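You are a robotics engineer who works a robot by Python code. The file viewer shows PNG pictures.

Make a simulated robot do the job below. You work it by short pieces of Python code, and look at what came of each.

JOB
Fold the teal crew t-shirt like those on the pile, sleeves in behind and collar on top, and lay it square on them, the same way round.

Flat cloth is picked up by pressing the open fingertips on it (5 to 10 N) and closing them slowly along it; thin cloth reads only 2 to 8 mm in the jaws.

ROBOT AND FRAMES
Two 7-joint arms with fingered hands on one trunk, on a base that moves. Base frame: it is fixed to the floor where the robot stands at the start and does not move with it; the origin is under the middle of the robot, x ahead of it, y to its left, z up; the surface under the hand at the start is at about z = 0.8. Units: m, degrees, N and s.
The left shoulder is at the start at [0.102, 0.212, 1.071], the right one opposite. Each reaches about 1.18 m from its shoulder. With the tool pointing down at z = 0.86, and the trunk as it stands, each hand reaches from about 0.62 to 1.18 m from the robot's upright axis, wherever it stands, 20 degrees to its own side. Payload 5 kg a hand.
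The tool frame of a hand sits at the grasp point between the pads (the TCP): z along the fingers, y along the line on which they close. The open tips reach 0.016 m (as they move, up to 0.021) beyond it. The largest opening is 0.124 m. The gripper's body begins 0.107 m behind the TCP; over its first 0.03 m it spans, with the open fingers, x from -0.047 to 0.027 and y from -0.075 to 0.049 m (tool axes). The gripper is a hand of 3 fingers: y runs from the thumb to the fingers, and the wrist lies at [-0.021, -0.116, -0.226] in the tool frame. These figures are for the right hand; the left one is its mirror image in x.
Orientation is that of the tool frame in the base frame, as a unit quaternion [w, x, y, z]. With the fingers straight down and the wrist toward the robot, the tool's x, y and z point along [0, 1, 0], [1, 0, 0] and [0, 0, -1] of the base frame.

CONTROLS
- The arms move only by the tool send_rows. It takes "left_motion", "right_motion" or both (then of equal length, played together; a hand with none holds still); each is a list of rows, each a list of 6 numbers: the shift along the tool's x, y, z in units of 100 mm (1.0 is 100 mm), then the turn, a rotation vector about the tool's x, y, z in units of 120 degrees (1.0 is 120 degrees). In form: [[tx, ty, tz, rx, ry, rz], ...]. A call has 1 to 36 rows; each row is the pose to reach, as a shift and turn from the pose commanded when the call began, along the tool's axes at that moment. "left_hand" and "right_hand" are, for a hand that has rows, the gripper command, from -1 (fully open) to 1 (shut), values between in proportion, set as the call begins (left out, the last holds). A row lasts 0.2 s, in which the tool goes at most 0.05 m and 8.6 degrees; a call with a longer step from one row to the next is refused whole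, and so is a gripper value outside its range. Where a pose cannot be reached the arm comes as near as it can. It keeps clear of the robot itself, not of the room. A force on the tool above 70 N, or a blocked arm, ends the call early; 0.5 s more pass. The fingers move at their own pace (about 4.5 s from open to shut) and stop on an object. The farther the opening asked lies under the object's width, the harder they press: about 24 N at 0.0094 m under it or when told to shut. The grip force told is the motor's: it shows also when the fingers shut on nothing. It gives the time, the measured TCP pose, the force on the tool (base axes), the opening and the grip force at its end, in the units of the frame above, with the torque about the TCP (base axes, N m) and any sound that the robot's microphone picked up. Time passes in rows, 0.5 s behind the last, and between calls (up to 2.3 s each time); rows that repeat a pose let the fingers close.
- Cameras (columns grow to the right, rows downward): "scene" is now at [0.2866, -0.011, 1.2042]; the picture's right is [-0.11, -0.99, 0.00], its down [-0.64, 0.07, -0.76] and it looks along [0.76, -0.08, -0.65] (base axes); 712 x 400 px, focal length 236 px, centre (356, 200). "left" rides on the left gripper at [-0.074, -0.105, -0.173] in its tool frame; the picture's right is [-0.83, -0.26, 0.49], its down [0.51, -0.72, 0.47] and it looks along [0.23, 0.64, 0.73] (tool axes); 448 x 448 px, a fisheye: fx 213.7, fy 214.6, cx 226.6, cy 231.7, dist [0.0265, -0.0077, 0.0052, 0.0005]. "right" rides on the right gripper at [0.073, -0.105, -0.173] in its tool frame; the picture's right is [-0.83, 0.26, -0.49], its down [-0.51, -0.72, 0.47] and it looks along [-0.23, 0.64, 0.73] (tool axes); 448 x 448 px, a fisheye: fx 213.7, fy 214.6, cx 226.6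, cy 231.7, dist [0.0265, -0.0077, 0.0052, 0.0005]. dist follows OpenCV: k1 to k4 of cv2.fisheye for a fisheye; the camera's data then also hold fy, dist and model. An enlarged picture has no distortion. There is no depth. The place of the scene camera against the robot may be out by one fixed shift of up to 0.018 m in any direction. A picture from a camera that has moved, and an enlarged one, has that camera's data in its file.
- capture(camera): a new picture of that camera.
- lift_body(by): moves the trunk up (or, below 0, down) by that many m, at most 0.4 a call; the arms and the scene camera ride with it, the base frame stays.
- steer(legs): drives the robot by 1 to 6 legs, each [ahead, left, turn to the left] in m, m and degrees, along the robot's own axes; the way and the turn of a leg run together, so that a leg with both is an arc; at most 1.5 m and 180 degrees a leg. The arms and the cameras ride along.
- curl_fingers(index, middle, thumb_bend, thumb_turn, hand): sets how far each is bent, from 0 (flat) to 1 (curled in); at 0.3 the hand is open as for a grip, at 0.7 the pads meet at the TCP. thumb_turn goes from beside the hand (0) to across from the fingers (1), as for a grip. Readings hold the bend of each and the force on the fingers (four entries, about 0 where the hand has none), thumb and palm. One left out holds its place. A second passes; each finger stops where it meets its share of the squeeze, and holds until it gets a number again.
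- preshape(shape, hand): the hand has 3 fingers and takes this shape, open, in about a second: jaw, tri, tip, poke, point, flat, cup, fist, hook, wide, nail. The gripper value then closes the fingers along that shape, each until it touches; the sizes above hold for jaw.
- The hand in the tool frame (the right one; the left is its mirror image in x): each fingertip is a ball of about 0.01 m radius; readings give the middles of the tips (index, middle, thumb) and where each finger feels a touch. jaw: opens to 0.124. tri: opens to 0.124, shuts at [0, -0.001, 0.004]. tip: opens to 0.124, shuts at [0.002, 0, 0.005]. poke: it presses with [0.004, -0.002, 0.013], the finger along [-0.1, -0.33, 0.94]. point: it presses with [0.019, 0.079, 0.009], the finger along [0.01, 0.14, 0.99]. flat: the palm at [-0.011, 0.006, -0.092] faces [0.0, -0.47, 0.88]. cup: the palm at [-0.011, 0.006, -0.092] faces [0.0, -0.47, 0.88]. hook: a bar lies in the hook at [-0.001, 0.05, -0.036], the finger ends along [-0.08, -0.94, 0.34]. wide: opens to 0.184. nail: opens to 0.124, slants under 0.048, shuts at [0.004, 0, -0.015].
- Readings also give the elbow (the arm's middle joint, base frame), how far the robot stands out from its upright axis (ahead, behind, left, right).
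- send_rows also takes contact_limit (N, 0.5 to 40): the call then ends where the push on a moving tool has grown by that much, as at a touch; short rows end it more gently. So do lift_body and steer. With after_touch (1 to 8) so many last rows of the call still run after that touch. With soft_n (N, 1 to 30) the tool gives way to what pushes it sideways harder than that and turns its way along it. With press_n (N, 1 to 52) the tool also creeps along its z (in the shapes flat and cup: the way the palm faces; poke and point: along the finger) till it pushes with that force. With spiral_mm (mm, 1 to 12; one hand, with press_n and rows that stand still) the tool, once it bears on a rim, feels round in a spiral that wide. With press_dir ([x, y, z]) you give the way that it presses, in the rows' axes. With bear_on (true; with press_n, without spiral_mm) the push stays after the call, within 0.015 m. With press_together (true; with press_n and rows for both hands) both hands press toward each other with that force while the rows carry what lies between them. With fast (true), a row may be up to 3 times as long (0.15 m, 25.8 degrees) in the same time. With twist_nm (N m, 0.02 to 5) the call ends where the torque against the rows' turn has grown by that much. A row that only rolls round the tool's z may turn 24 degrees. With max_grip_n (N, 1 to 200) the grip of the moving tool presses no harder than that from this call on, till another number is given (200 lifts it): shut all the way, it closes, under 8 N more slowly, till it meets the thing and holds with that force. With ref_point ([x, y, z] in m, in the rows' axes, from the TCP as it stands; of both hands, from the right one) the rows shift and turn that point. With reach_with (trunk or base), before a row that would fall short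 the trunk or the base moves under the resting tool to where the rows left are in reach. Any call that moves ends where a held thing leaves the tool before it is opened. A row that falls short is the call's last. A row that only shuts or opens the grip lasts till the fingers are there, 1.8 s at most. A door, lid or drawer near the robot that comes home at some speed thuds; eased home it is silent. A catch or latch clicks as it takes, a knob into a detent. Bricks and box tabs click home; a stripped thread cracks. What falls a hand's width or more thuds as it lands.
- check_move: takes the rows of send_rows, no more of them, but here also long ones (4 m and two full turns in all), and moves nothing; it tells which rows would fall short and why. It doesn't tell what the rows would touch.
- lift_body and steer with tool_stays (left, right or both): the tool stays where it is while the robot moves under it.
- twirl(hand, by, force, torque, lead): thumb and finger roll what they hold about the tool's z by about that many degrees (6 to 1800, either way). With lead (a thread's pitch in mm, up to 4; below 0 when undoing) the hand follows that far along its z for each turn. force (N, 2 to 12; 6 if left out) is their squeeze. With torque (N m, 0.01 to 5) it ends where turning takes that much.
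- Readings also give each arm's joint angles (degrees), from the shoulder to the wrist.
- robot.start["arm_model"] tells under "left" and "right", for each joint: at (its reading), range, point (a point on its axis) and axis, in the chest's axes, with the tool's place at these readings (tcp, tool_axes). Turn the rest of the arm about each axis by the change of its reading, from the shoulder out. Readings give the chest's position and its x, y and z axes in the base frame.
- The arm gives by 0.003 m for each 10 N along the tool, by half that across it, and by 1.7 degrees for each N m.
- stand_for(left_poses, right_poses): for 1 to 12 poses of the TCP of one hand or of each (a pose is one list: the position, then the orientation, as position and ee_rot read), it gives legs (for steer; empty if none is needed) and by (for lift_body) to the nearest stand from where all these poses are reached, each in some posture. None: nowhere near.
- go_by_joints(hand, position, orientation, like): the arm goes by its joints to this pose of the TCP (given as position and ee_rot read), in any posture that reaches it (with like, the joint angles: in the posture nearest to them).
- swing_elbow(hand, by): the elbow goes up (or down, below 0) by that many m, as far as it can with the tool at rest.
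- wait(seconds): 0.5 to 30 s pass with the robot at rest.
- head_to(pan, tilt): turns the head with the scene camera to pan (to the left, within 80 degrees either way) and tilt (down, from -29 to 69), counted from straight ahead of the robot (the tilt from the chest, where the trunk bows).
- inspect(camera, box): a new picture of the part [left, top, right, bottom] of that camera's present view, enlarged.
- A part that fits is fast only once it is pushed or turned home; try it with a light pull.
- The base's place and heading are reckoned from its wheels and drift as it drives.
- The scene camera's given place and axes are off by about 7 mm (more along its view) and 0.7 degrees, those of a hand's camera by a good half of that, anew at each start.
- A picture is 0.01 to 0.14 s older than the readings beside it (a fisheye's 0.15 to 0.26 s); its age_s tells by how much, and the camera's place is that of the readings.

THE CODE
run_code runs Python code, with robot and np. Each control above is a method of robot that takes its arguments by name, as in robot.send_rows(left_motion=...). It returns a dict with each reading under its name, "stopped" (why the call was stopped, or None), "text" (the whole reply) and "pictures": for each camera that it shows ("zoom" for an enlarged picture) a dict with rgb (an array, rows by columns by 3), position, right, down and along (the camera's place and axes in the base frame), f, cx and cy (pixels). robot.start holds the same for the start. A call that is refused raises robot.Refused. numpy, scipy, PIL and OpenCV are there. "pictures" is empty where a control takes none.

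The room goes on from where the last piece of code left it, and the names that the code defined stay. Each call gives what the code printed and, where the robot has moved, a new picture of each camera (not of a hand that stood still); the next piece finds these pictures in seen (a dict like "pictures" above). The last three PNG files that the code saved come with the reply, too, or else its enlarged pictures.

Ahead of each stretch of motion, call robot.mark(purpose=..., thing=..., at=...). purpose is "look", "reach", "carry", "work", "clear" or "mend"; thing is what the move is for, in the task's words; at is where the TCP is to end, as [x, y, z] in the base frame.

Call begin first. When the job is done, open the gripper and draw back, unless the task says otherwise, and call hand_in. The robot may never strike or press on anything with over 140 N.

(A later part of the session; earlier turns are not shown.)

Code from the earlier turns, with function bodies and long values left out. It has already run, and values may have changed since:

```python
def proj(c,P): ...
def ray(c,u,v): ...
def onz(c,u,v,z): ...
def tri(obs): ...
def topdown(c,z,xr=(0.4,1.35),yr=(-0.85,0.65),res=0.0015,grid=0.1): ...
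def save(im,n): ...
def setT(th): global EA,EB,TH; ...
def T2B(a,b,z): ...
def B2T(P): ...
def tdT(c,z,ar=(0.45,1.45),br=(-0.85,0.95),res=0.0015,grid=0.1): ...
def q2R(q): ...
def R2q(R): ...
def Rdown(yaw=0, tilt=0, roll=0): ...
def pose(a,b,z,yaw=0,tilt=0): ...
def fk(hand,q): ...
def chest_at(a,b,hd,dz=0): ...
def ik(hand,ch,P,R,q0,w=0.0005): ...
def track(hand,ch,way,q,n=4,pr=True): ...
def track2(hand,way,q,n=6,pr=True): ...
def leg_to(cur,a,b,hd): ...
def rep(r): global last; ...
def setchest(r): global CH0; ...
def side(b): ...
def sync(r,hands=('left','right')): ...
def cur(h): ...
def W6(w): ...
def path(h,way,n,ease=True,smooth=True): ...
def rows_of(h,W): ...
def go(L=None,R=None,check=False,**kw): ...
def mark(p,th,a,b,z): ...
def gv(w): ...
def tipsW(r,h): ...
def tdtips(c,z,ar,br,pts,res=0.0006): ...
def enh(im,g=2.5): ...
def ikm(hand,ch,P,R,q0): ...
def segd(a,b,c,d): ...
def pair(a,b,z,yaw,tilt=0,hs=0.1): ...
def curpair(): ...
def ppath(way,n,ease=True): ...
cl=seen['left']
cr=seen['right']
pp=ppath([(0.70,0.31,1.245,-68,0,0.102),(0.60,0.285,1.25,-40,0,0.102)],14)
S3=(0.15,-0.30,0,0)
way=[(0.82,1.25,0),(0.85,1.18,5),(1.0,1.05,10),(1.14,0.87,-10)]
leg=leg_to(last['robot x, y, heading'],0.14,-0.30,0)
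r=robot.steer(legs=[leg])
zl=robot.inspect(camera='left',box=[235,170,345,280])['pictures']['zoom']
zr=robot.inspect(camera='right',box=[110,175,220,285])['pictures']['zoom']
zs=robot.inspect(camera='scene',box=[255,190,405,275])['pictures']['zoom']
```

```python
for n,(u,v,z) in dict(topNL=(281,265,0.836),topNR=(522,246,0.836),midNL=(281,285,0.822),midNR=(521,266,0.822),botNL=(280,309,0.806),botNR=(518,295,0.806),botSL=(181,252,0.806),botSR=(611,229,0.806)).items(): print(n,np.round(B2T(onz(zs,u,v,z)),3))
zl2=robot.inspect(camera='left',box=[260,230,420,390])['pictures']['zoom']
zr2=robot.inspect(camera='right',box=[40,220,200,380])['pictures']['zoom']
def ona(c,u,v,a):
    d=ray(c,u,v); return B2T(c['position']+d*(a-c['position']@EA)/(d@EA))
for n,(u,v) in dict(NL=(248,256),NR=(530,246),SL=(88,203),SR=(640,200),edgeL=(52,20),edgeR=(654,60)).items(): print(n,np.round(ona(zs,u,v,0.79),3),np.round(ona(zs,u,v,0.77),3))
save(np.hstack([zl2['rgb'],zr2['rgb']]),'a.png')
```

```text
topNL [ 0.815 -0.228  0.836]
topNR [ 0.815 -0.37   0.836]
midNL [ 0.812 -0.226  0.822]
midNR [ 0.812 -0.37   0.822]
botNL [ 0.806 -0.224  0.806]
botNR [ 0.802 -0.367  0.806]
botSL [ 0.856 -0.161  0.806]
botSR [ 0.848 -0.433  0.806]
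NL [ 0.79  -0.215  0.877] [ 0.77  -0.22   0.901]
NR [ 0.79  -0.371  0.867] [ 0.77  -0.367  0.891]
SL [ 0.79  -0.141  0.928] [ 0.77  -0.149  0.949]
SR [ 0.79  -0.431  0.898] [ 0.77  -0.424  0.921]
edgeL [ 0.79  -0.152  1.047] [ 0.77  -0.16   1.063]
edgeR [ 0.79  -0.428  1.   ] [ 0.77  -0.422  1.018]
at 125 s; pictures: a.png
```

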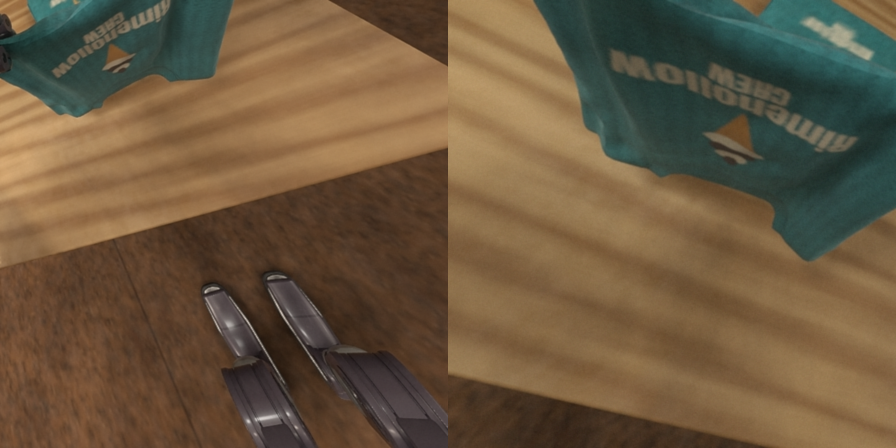

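```python
mark('carry','folded teal crew t-shirt, square on the pile',1.15,-0.396,0.872)
hs=0.1015
pp=ppath([(0.80,-0.292,1.195,0,0,hs),(0.803,-0.294,1.155,-0.5,0,hs),(0.85,-0.294,1.139,-0.5,0,hs),(0.91,-0.294,1.115,-0.5,-3,hs),(0.96,-0.294,1.07,-0.5,-6,hs)],16)
c=go(**pp,check=True)
if 'every row' in c['text']:
    r=go(**pp); print(r['left_fingertips'],r['right_fingertips'])
    zs=robot.inspect(camera='scene',box=[225,130,445,290])['pictures']['zoom']
```

```text
every row is in reach
left fingertips at the last pose, as now bent (base frame): [[0.812, -0.554, 1.064], [0.827, -0.533, 1.063], [0.799, -0.532, 1.067]]
right fingertips at the last pose, as now bent (base frame): [[0.743, -0.725, 1.063], [0.731, -0.749, 1.065], [0.719, -0.72, 1.067]]
t 128.8 stopped None
left [ 0.9611 -0.1907  1.0695] F [-0.3, -0.8, 0.0] w 0.0 g 23.9 q [114.4, 36.4, -72.1, 96.9, 61.7, -88.5, 55.6] el [0.62 0.18 1.19]
right [ 0.9593 -0.3952  1.0696] F [0.2, 0.0, 0.1] w 0.0 g 24.0 q [135.2, 38.7, -100.8, 98.1, 74.5, -72.5, 63.9] el [ 0.61 -0.77  1.32]
base [ 0.142 -0.293] 0.5 chest [ 0.202 -0.293  1.222] [0.809, -0.3284, -0.4876]
[[-0.0101, 0.0006, 0.0053], [0.0149, 0.0066, 0.0059], [0.0054, -0.0189, 0.0045]] [[0.0101, 0.0049, 0.0058], [-0.0173, 0.0014, 0.0046], [0.0041, -0.019, 0.0046]]
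at 130 s; pictures: scene, right, left, 142_zoom.png
```

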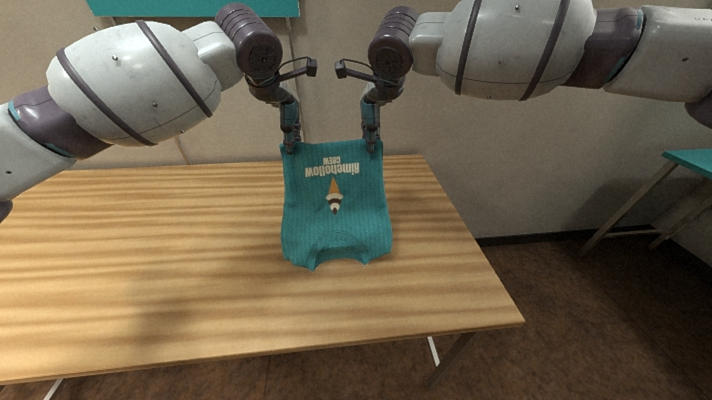

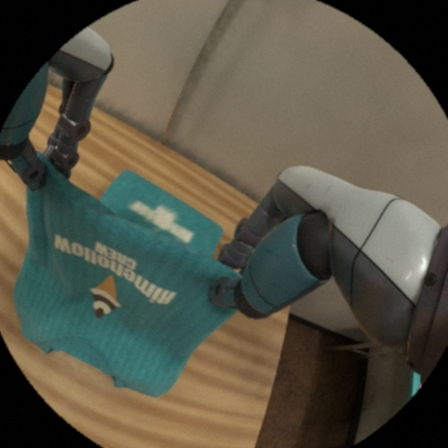

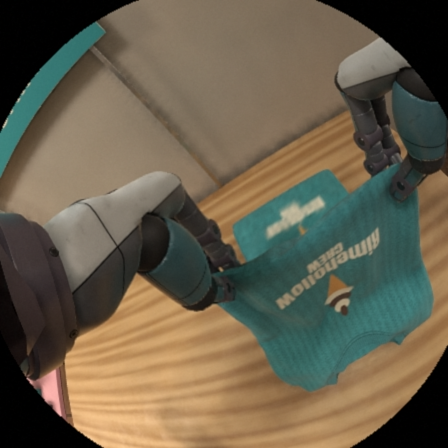

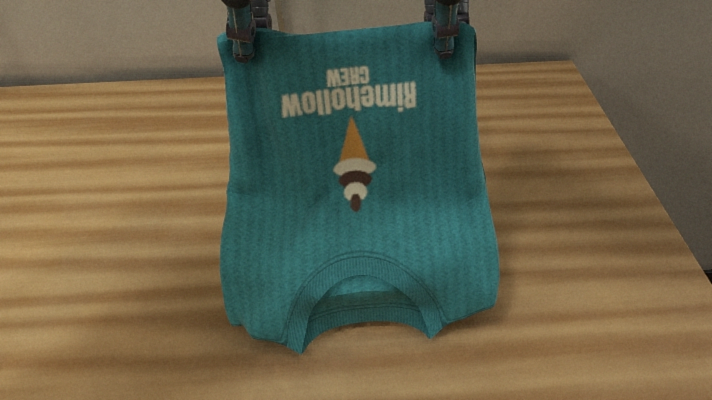

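```python
cl=seen['left'];cr=seen['right']
save(np.hstack([tdT(c,0.842,ar=(0.7,1.25),br=(-0.5,-0.1),res=0.0008,grid=0.05) for c in (cl,cr)]),'a.png')
pp=ppath([(1.03,-0.295,1.0,-0.7,-9,hs),(1.09,-0.295,0.938,-1,-13,hs),(1.125,-0.295,0.905,-1,-15,hs)],11)
c=go(**pp,check=True)
if 'every row' in c['text']:
    r=go(**pp); print(r['left_fingertips'],r['right_fingertips'])
    zs=robot.inspect(camera='scene',box=[235,155,435,280])['pictures']['zoom']; save(zs['rgb'],'b.png')
    cl=robot.capture(camera='left')['pictures']['left'];cr=robot.capture(camera='right')['pictures']['right']
    save(np.hstack([tdT(c,0.85,ar=(0.7,1.25),br=(-0.5,-0.1),res=0.001,grid=0.05) for c in (zs,cl,cr)]),'c.png')
```

```text
every row is in reach
left fingertips at the last pose, as now bent (base frame): [[0.964, -0.617, 0.899], [0.979, -0.596, 0.897], [0.952, -0.596, 0.905]]
right fingertips at the last pose, as now bent (base frame): [[0.893, -0.788, 0.898], [0.88, -0.812, 0.899], [0.87, -0.784, 0.905]]
t 133.1 stopped None
left [ 1.1267 -0.1919  0.9042] F [-1.0, -0.8, 0.5] w 0.0 g 23.9 q [109.3, 17.5, -75.9, 51.0, 64.1, -73.6, 32.3] el [0.68 0.03 1.14]
right [ 1.1231 -0.3967  0.9045] F [0.0, 0.1, 0.0] w 0.0 g 23.7 q [119.6, 19.8, -100.3, 53.3, 83.0, -64.2, 38.5] el [ 0.68 -0.63  1.21]
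base [ 0.142 -0.293] 0.5 chest [ 0.202 -0.293  1.222] [0.8088, -0.3283, -0.4879]
[[-0.0099, 0.002, 0.0041], [0.0149, 0.0066, 0.0059], [0.0054, -0.0189, 0.0045]] [[0.0101, 0.0049, 0.0058], [-0.0163, 0.0021, 0.0039], [0.0041, -0.019, 0.0046]]
at 133 s; pictures: scene, right, left, a.png, b.png, c.png
```

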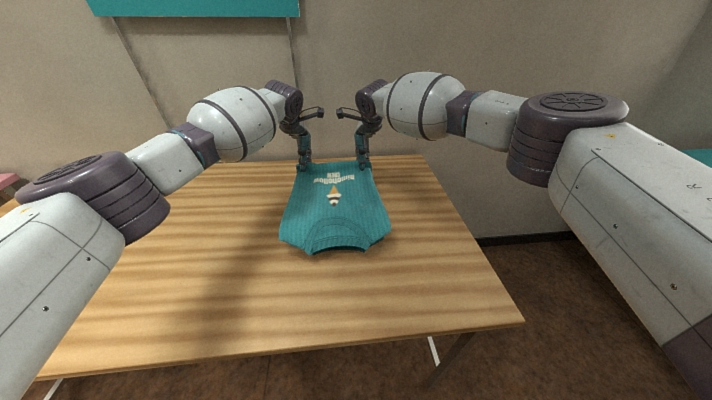

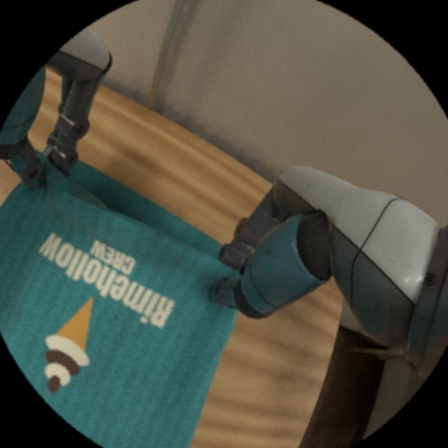

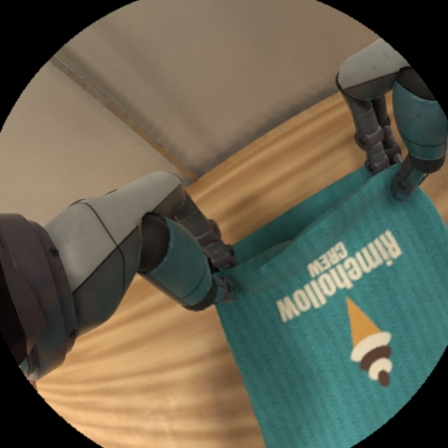

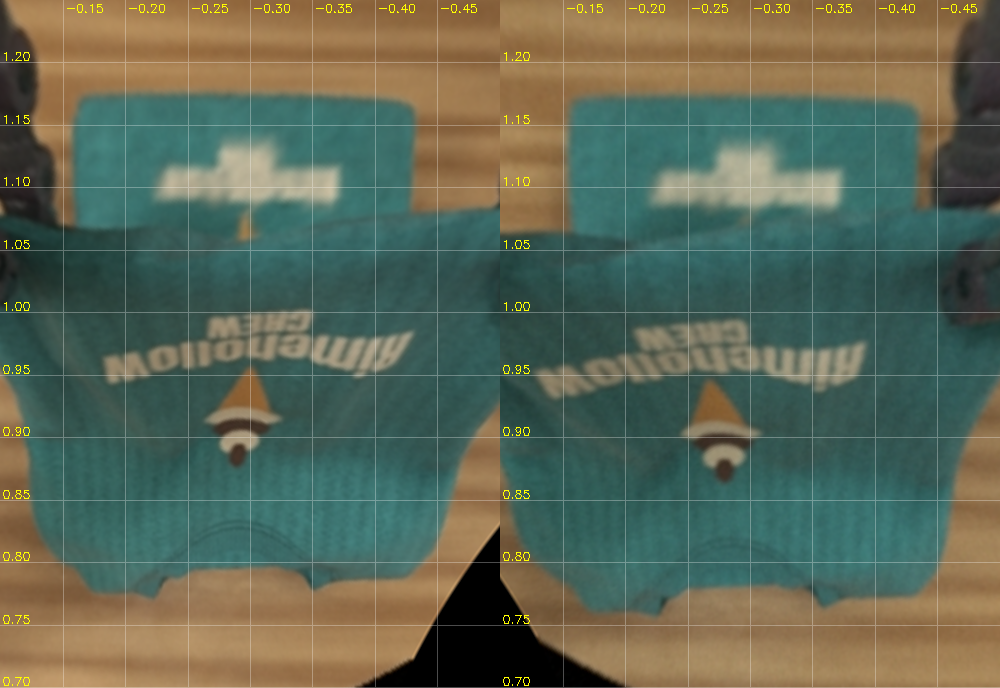

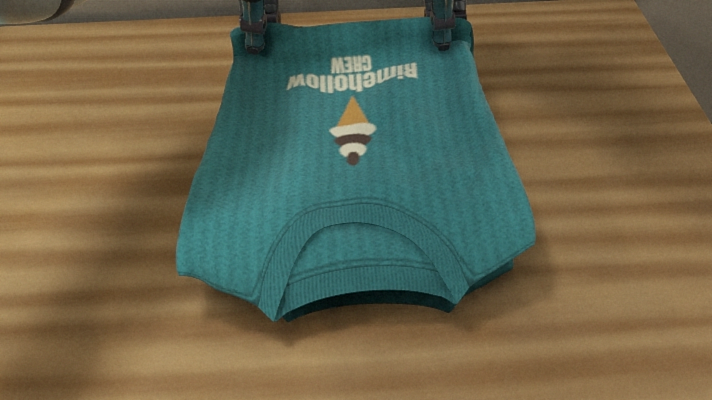

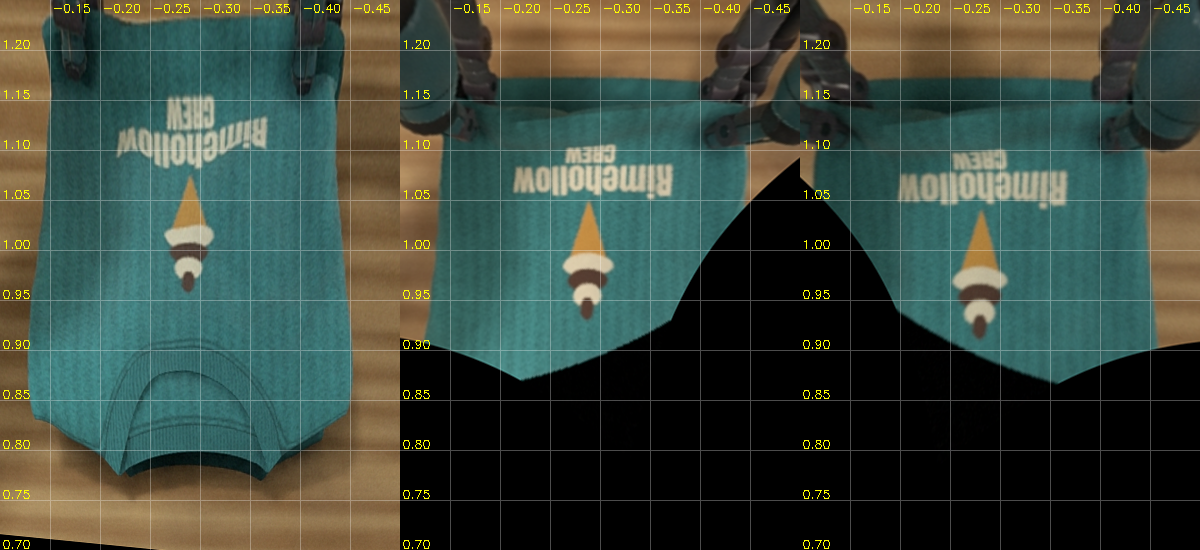

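```python
pp=ppath([(1.143,-0.297,0.885,-1,-16,hs),(1.156,-0.298,0.873,-1,-17,hs)],5)
c=go(**pp,check=True)
if 'every row' in c['text']:
    r=go(**pp); print(r['left_fingertips'],r['right_fingertips'])
    zs=robot.inspect(camera='scene',box=[235,155,435,280])['pictures']['zoom']; save(zs['rgb'],'b.png')
    cl=robot.capture(camera='left')['pictures']['left'];cr=robot.capture(camera='right')['pictures']['right']
    save(np.hstack([tdT(c,0.855,ar=(0.7,1.25),br=(-0.5,-0.1),res=0.001,grid=0.05) for c in (zs,cl,cr)]),'c.png')
```

```text
every row is in reach
left fingertips at the last pose, as now bent (base frame): [[0.991, -0.632, 0.868], [1.006, -0.611, 0.865], [0.98, -0.61, 0.874]]
right fingertips at the last pose, as now bent (base frame): [[0.92, -0.803, 0.865], [0.908, -0.827, 0.868], [0.898, -0.798, 0.873]]
resync left [-0.0007  0.0027  0.0033]
resync right [-0.0018  0.0019  0.0038]
t 135.0 stopped None
left [ 1.156  -0.1943  0.8763] F [-2.6, 0.9, 4.6] w 0.0 g 23.8 q [109.5, 8.3, -74.4, 31.4, 65.7, -70.6, 22.0] el [ 0.69 -0.04  1.14]
right [ 1.1519 -0.3984  0.8768] F [-3.7, 2.1, 7.0] w 0.0 g 24.1 q [115.8, 12.3, -97.6, 36.4, 85.8, -64.6, 28.1] el [ 0.7  -0.57  1.18]
base [ 0.142 -0.293] 0.5 chest [ 0.2   -0.292  1.222] [0.8098, -0.3287, -0.486]
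[[-0.0099, 0.002, 0.0041], [0.0149, 0.0066, 0.0059], [0.0054, -0.0189, 0.0045]] [[0.0114, 0.006, 0.0067], [-0.017, 0.003, 0.0048], [0.0041, -0.019, 0.0046]]
at 135 s; pictures: scene, right, left, b.png, c.png
```

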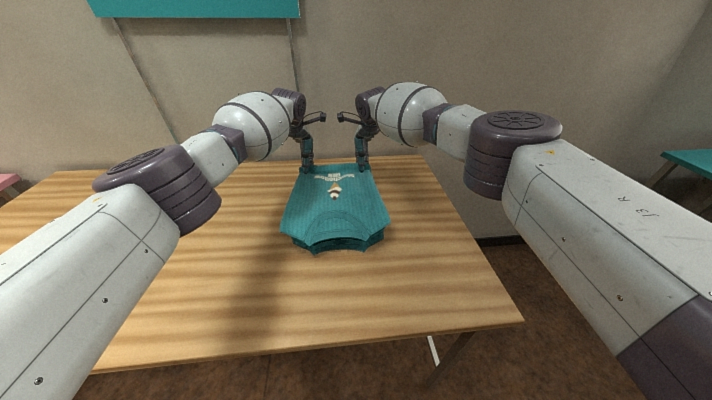

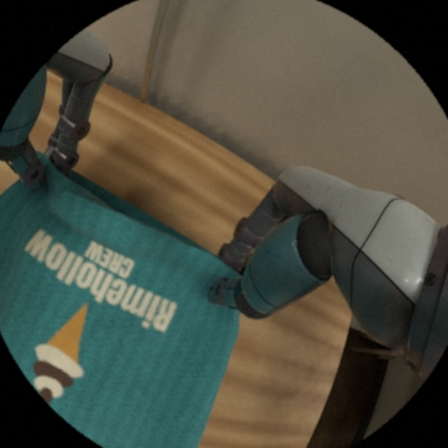

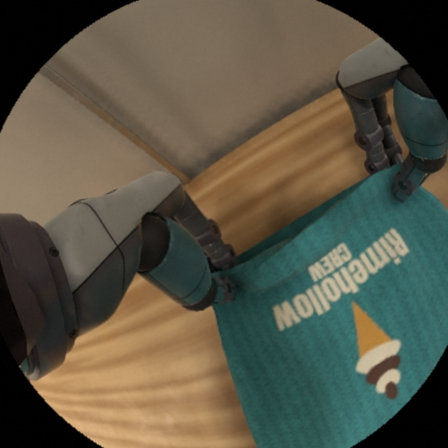

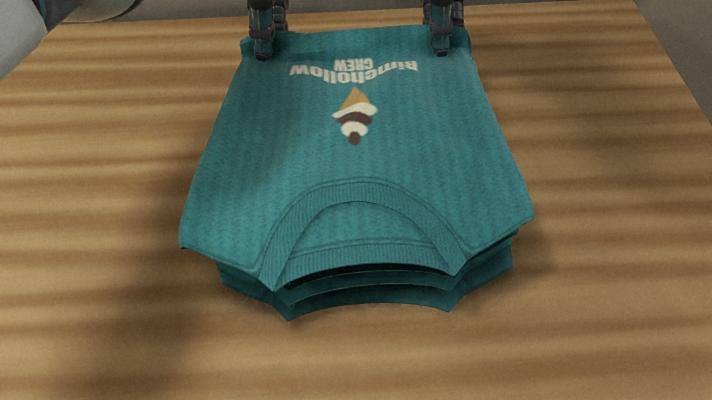

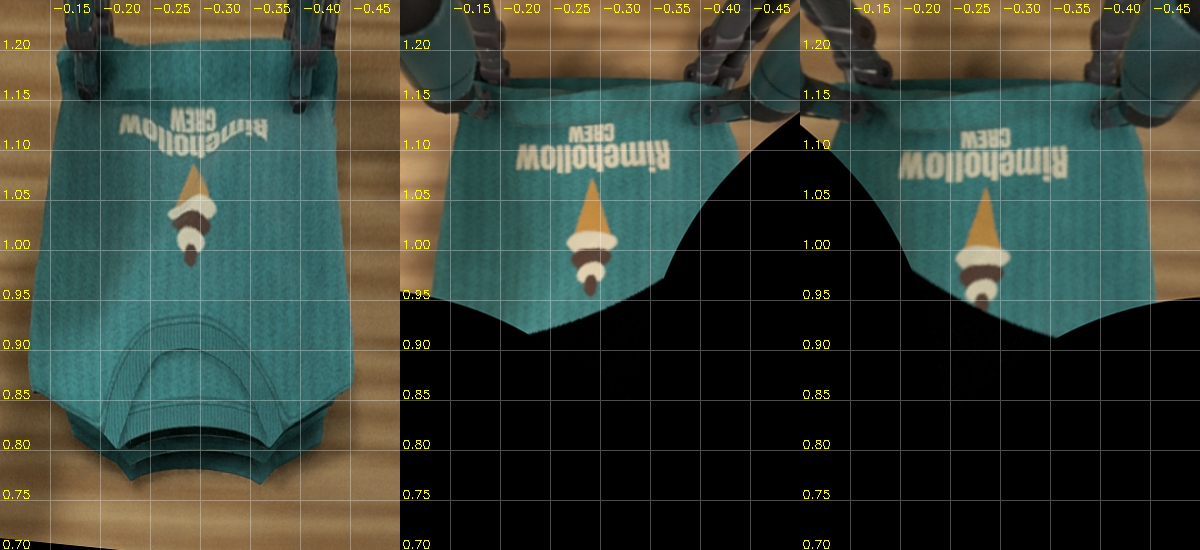

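```python
mark('clear','folded teal crew t-shirt on the pile',1.0,-0.5,1.08)
l0,r0=cur('left'),cur('right')
up=lambda w,dz,da=0,db=0,t=None:(w[0]+da,w[1]+db,w[2]+dz,w[3],w[4] if t is None else t)
L=[up(l0,0.008*min(1,(k+1)/4)) for k in range(7)];R=[up(r0,0.008*min(1,(k+1)/4)) for k in range(7)]
r=go(L=L,R=R,left_hand=gv(0.042),right_hand=gv(0.042))
L=path('left',[up(l0,0.05,0.006,0,-14),(1.13,-0.16,0.99,-1,-8),(1.0,-0.07,1.07,-10,0)],12)
R=path('right',[up(r0,0.05,0.006,0,-14),(1.13,-0.43,0.99,-1,-8),(1.0,-0.52,1.07,10,0)],12)
c=go(L=L,R=R,check=True)
if 'every row' in c['text']:
    r=go(L=L,R=R)
    zs=robot.inspect(camera='scene',box=[235,155,435,280])['pictures']['zoom']; save(zs['rgb'],'b.png')
    cl=robot.capture(camera='left')['pictures']['left'];cr=robot.capture(camera='right')['pictures']['right']
    save(np.hstack([tdT(c,0.86,ar=(0.7,1.25),br=(-0.5,-0.1),res=0.001,grid=0.05) for c in (zs,cl,cr)]),'c.png')
```

```text
resync left [ 0.0021 -0.0012 -0.0036]
resync right [ 0.002  -0.0018 -0.0042]
t 136.5 stopped None
left [ 1.1584 -0.1946  0.8807] F [-0.7, -0.9, 0.6] w 0.0434 g 0.0 q [109.8, 8.6, -74.3, 32.1, 65.5, -70.9, 22.4] el [ 0.69 -0.04  1.14]
right [ 1.1544 -0.3993  0.8806] F [0.1, -0.2, 0.0] w 0.0427 g 0.2 q [116.2, 12.1, -97.6, 36.2, 85.5, -65.1, 28.1] el [ 0.7  -0.57  1.18]
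base [ 0.142 -0.293] 0.5 chest [ 0.202 -0.293  1.222] [0.8089, -0.3283, -0.4878]
every row is in reach
left fingertips at the last pose, as now bent (base frame): [[0.919, -0.47, 1.065], [0.932, -0.45, 1.065], [0.87, -0.43, 1.066]]
right fingertips at the last pose, as now bent (base frame): [[0.757, -0.862, 1.065], [0.752, -0.885, 1.065], [0.693, -0.857, 1.066]]
t 139.5 stopped None
left [ 1.0008 -0.0692  1.0704] F [0.1, -0.6, 0.0] w 0.0434 g 0.1 q [112.7, 47.2, -70.4, 94.1, 65.4, -74.7, 35.1] el [0.56 0.25 1.18]
right [ 0.9997 -0.5205  1.0696] F [-0.1, -0.2, 0.2] w 0.0427 g 0.0 q [133.7, 50.2, -100.3, 95.2, 75.7, -59.9, 40.6] el [ 0.55 -0.85  1.29]
base [ 0.142 -0.293] 0.5 chest [ 0.202 -0.292  1.222] [0.8085, -0.3282, -0.4886]
at 139 s; pictures: scene, right, left, b.png, c.png
```

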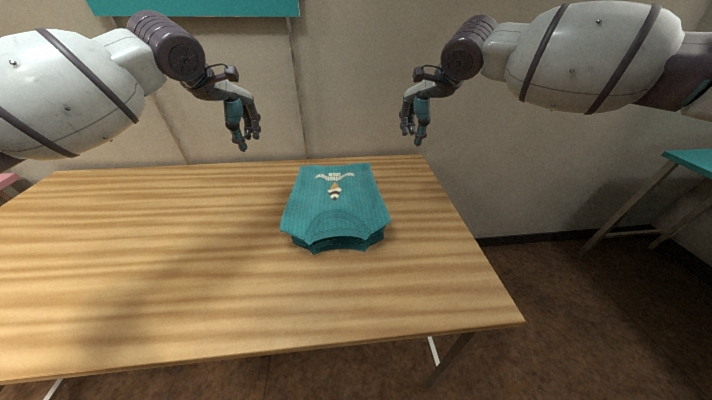

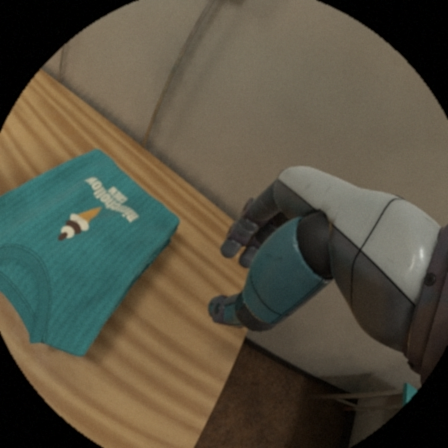

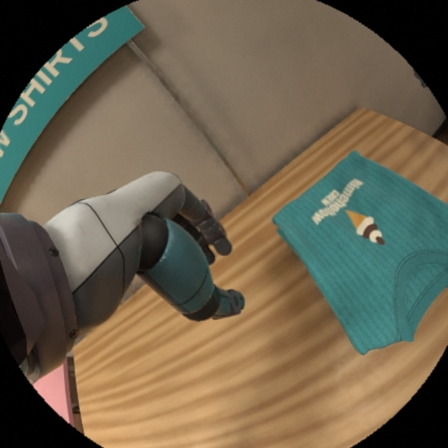

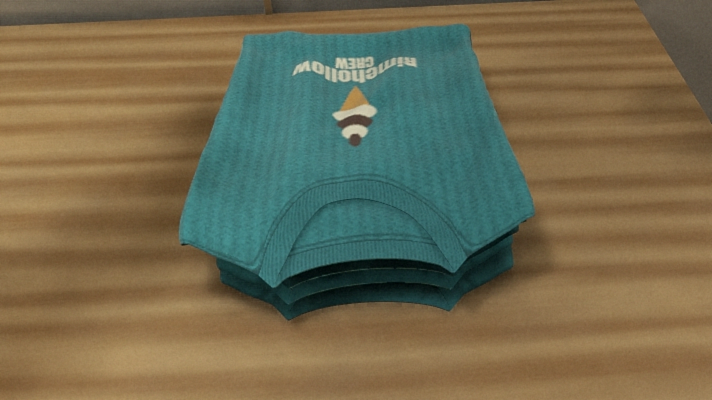

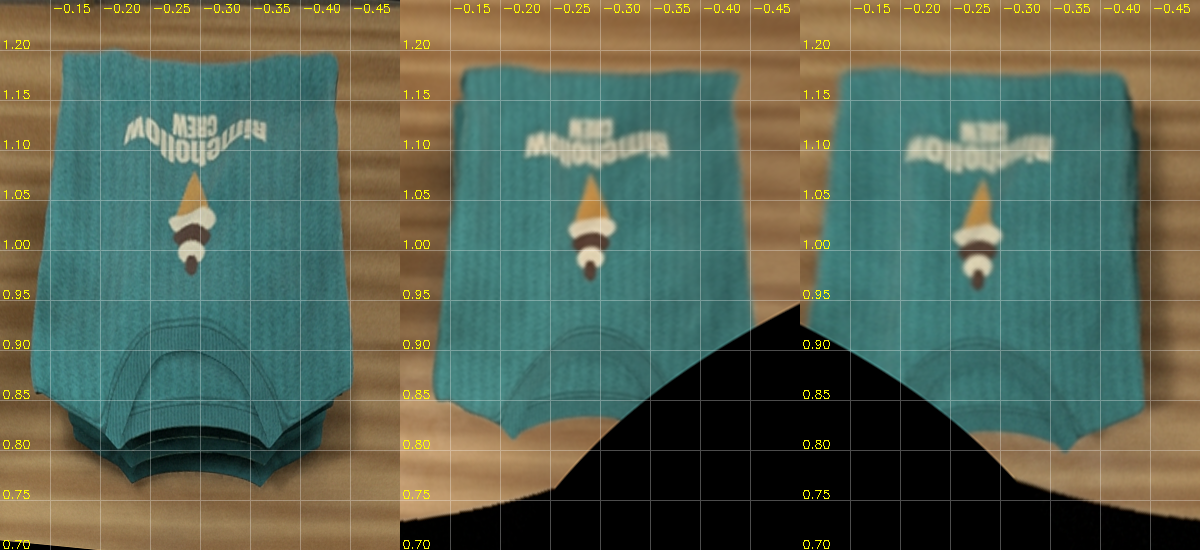

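```python
zl=robot.inspect(camera='left',box=[262,140,448,370])['pictures']['zoom']
zr=robot.inspect(camera='right',box=[0,135,200,370])['pictures']['zoom']
cl=seen['left'];cr=seen['right']
for n,obs in dict(FL=[(zs,245,35),(cl,274,219),(cr,98,150)],FR=[(zs,468,27),(cl,355,152),(cr,179,219)],SL=[(zs,181,244),(cl,362,353)],SR=[(zs,534,216),(cr,83,355)],NL=[(zs,274,288),(cl,412,340)],NR=[(zs,454,273),(cr,31,342)],cone=[(zs,357,87),(cl,346,210),(cr,101,208)],cherry=[(zs,355,140),(cl,380,240),(cr,62,236)]).items():
    P,e=tri(obs); print(n,np.round(B2T(P),3),e)
save(np.hstack([zl['rgb'],zr['rgb']]),'a.png')
z5=robot.inspect(camera='scene',box=[272,205,398,265])['pictures']['zoom']; save(z5['rgb'],'b.png')
```

```text
FL [ 1.159 -0.167  0.882] [array([-2.4,  1.2]), array([ 0.5, -1.3]), array([0.1, 0.1])]
FR [ 1.163 -0.426  0.874] [array([-5.4,  1.6]), array([ 0.3, -1.7]), array([0.9, 1.6])]
SL [ 0.853 -0.137  0.865] [array([ 0., -0.]), array([-0.,  0.])]
SR [ 0.845 -0.445  0.877] [array([-0.3, -0.1]), array([0.1, 0.2])]
NL [ 0.811 -0.216  0.847] [array([-0.5,  0.2]), array([ 0.1, -0.2])]
NR [ 0.8   -0.368  0.863] [array([-1.2, -0.4]), array([0.3, 0.6])]
cone [ 1.068 -0.291  0.865] [array([-5. ,  0.2]), array([ 1.8, -0.1]), array([1.8, 0.1])]
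cherry [ 0.971 -0.287  0.872] [array([-5. , -0.8]), array([2.6, 1.2]), array([ 2.8, -0.3])]
at 139 s; pictures: a.png, b.png
```

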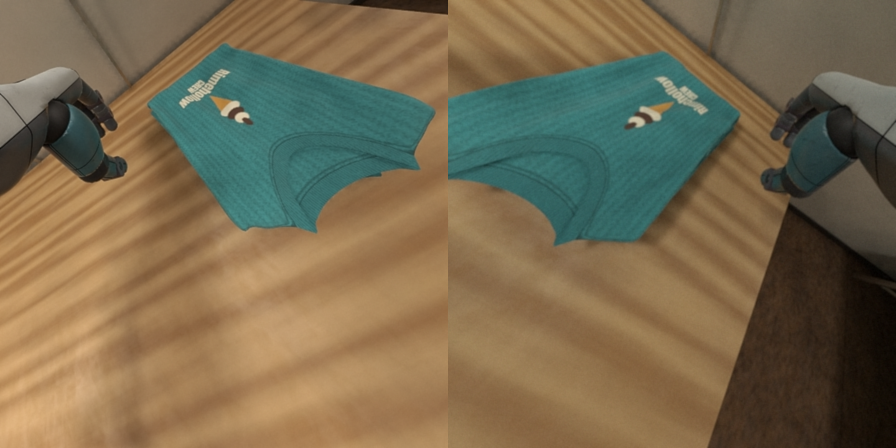

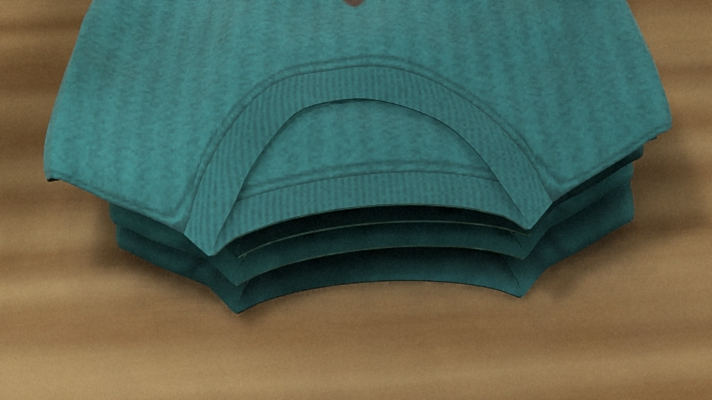

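```python
mark('clear','folded teal crew t-shirt on the pile',0.84,-0.6,1.12)
r=go(L=path('left',[(0.84,0.01,1.12,0,0)],15),R=path('right',[(0.84,-0.6,1.12,0,0)],15),left_hand=-1,right_hand=-1)
zs=robot.inspect(camera='scene',box=[235,155,435,280])
```

```text
t 142.9 stopped None
left [0.8408 0.0111 1.121 ] F [0.4, -0.5, 0.1] w 0.1177 g 0.0 q [113.4, 65.7, -65.7, 117.9, 68.7, -83.9, 49.0] el [0.44 0.34 1.21]
right [ 0.8399 -0.6004  1.1198] F [-0.2, 0.2, -0.1] w 0.1226 g 0.0 q [142.0, 69.0, -99.7, 118.7, 73.6, -72.3, 52.7] el [ 0.42 -0.94  1.29]
base [ 0.142 -0.293] 0.5 chest [ 0.202 -0.292  1.224] [0.8096, -0.3287, -0.4863]
at 144 s; pictures: scene, right, left, 167_zoom.png
```

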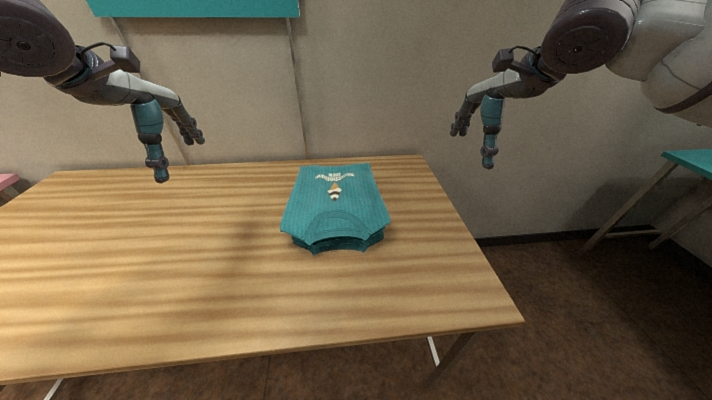

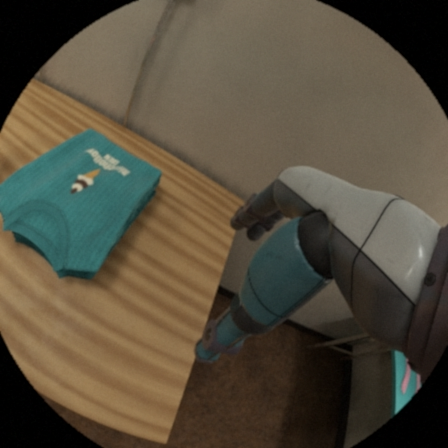

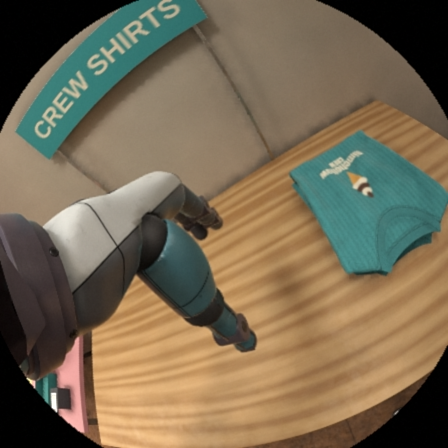

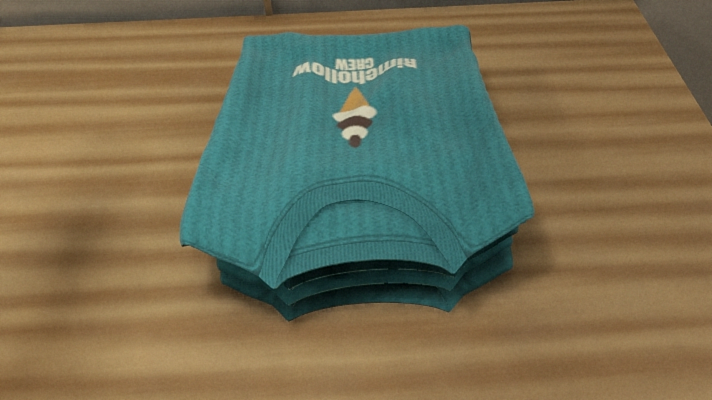

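Request:
hand_in()

```text
Handed in.
```

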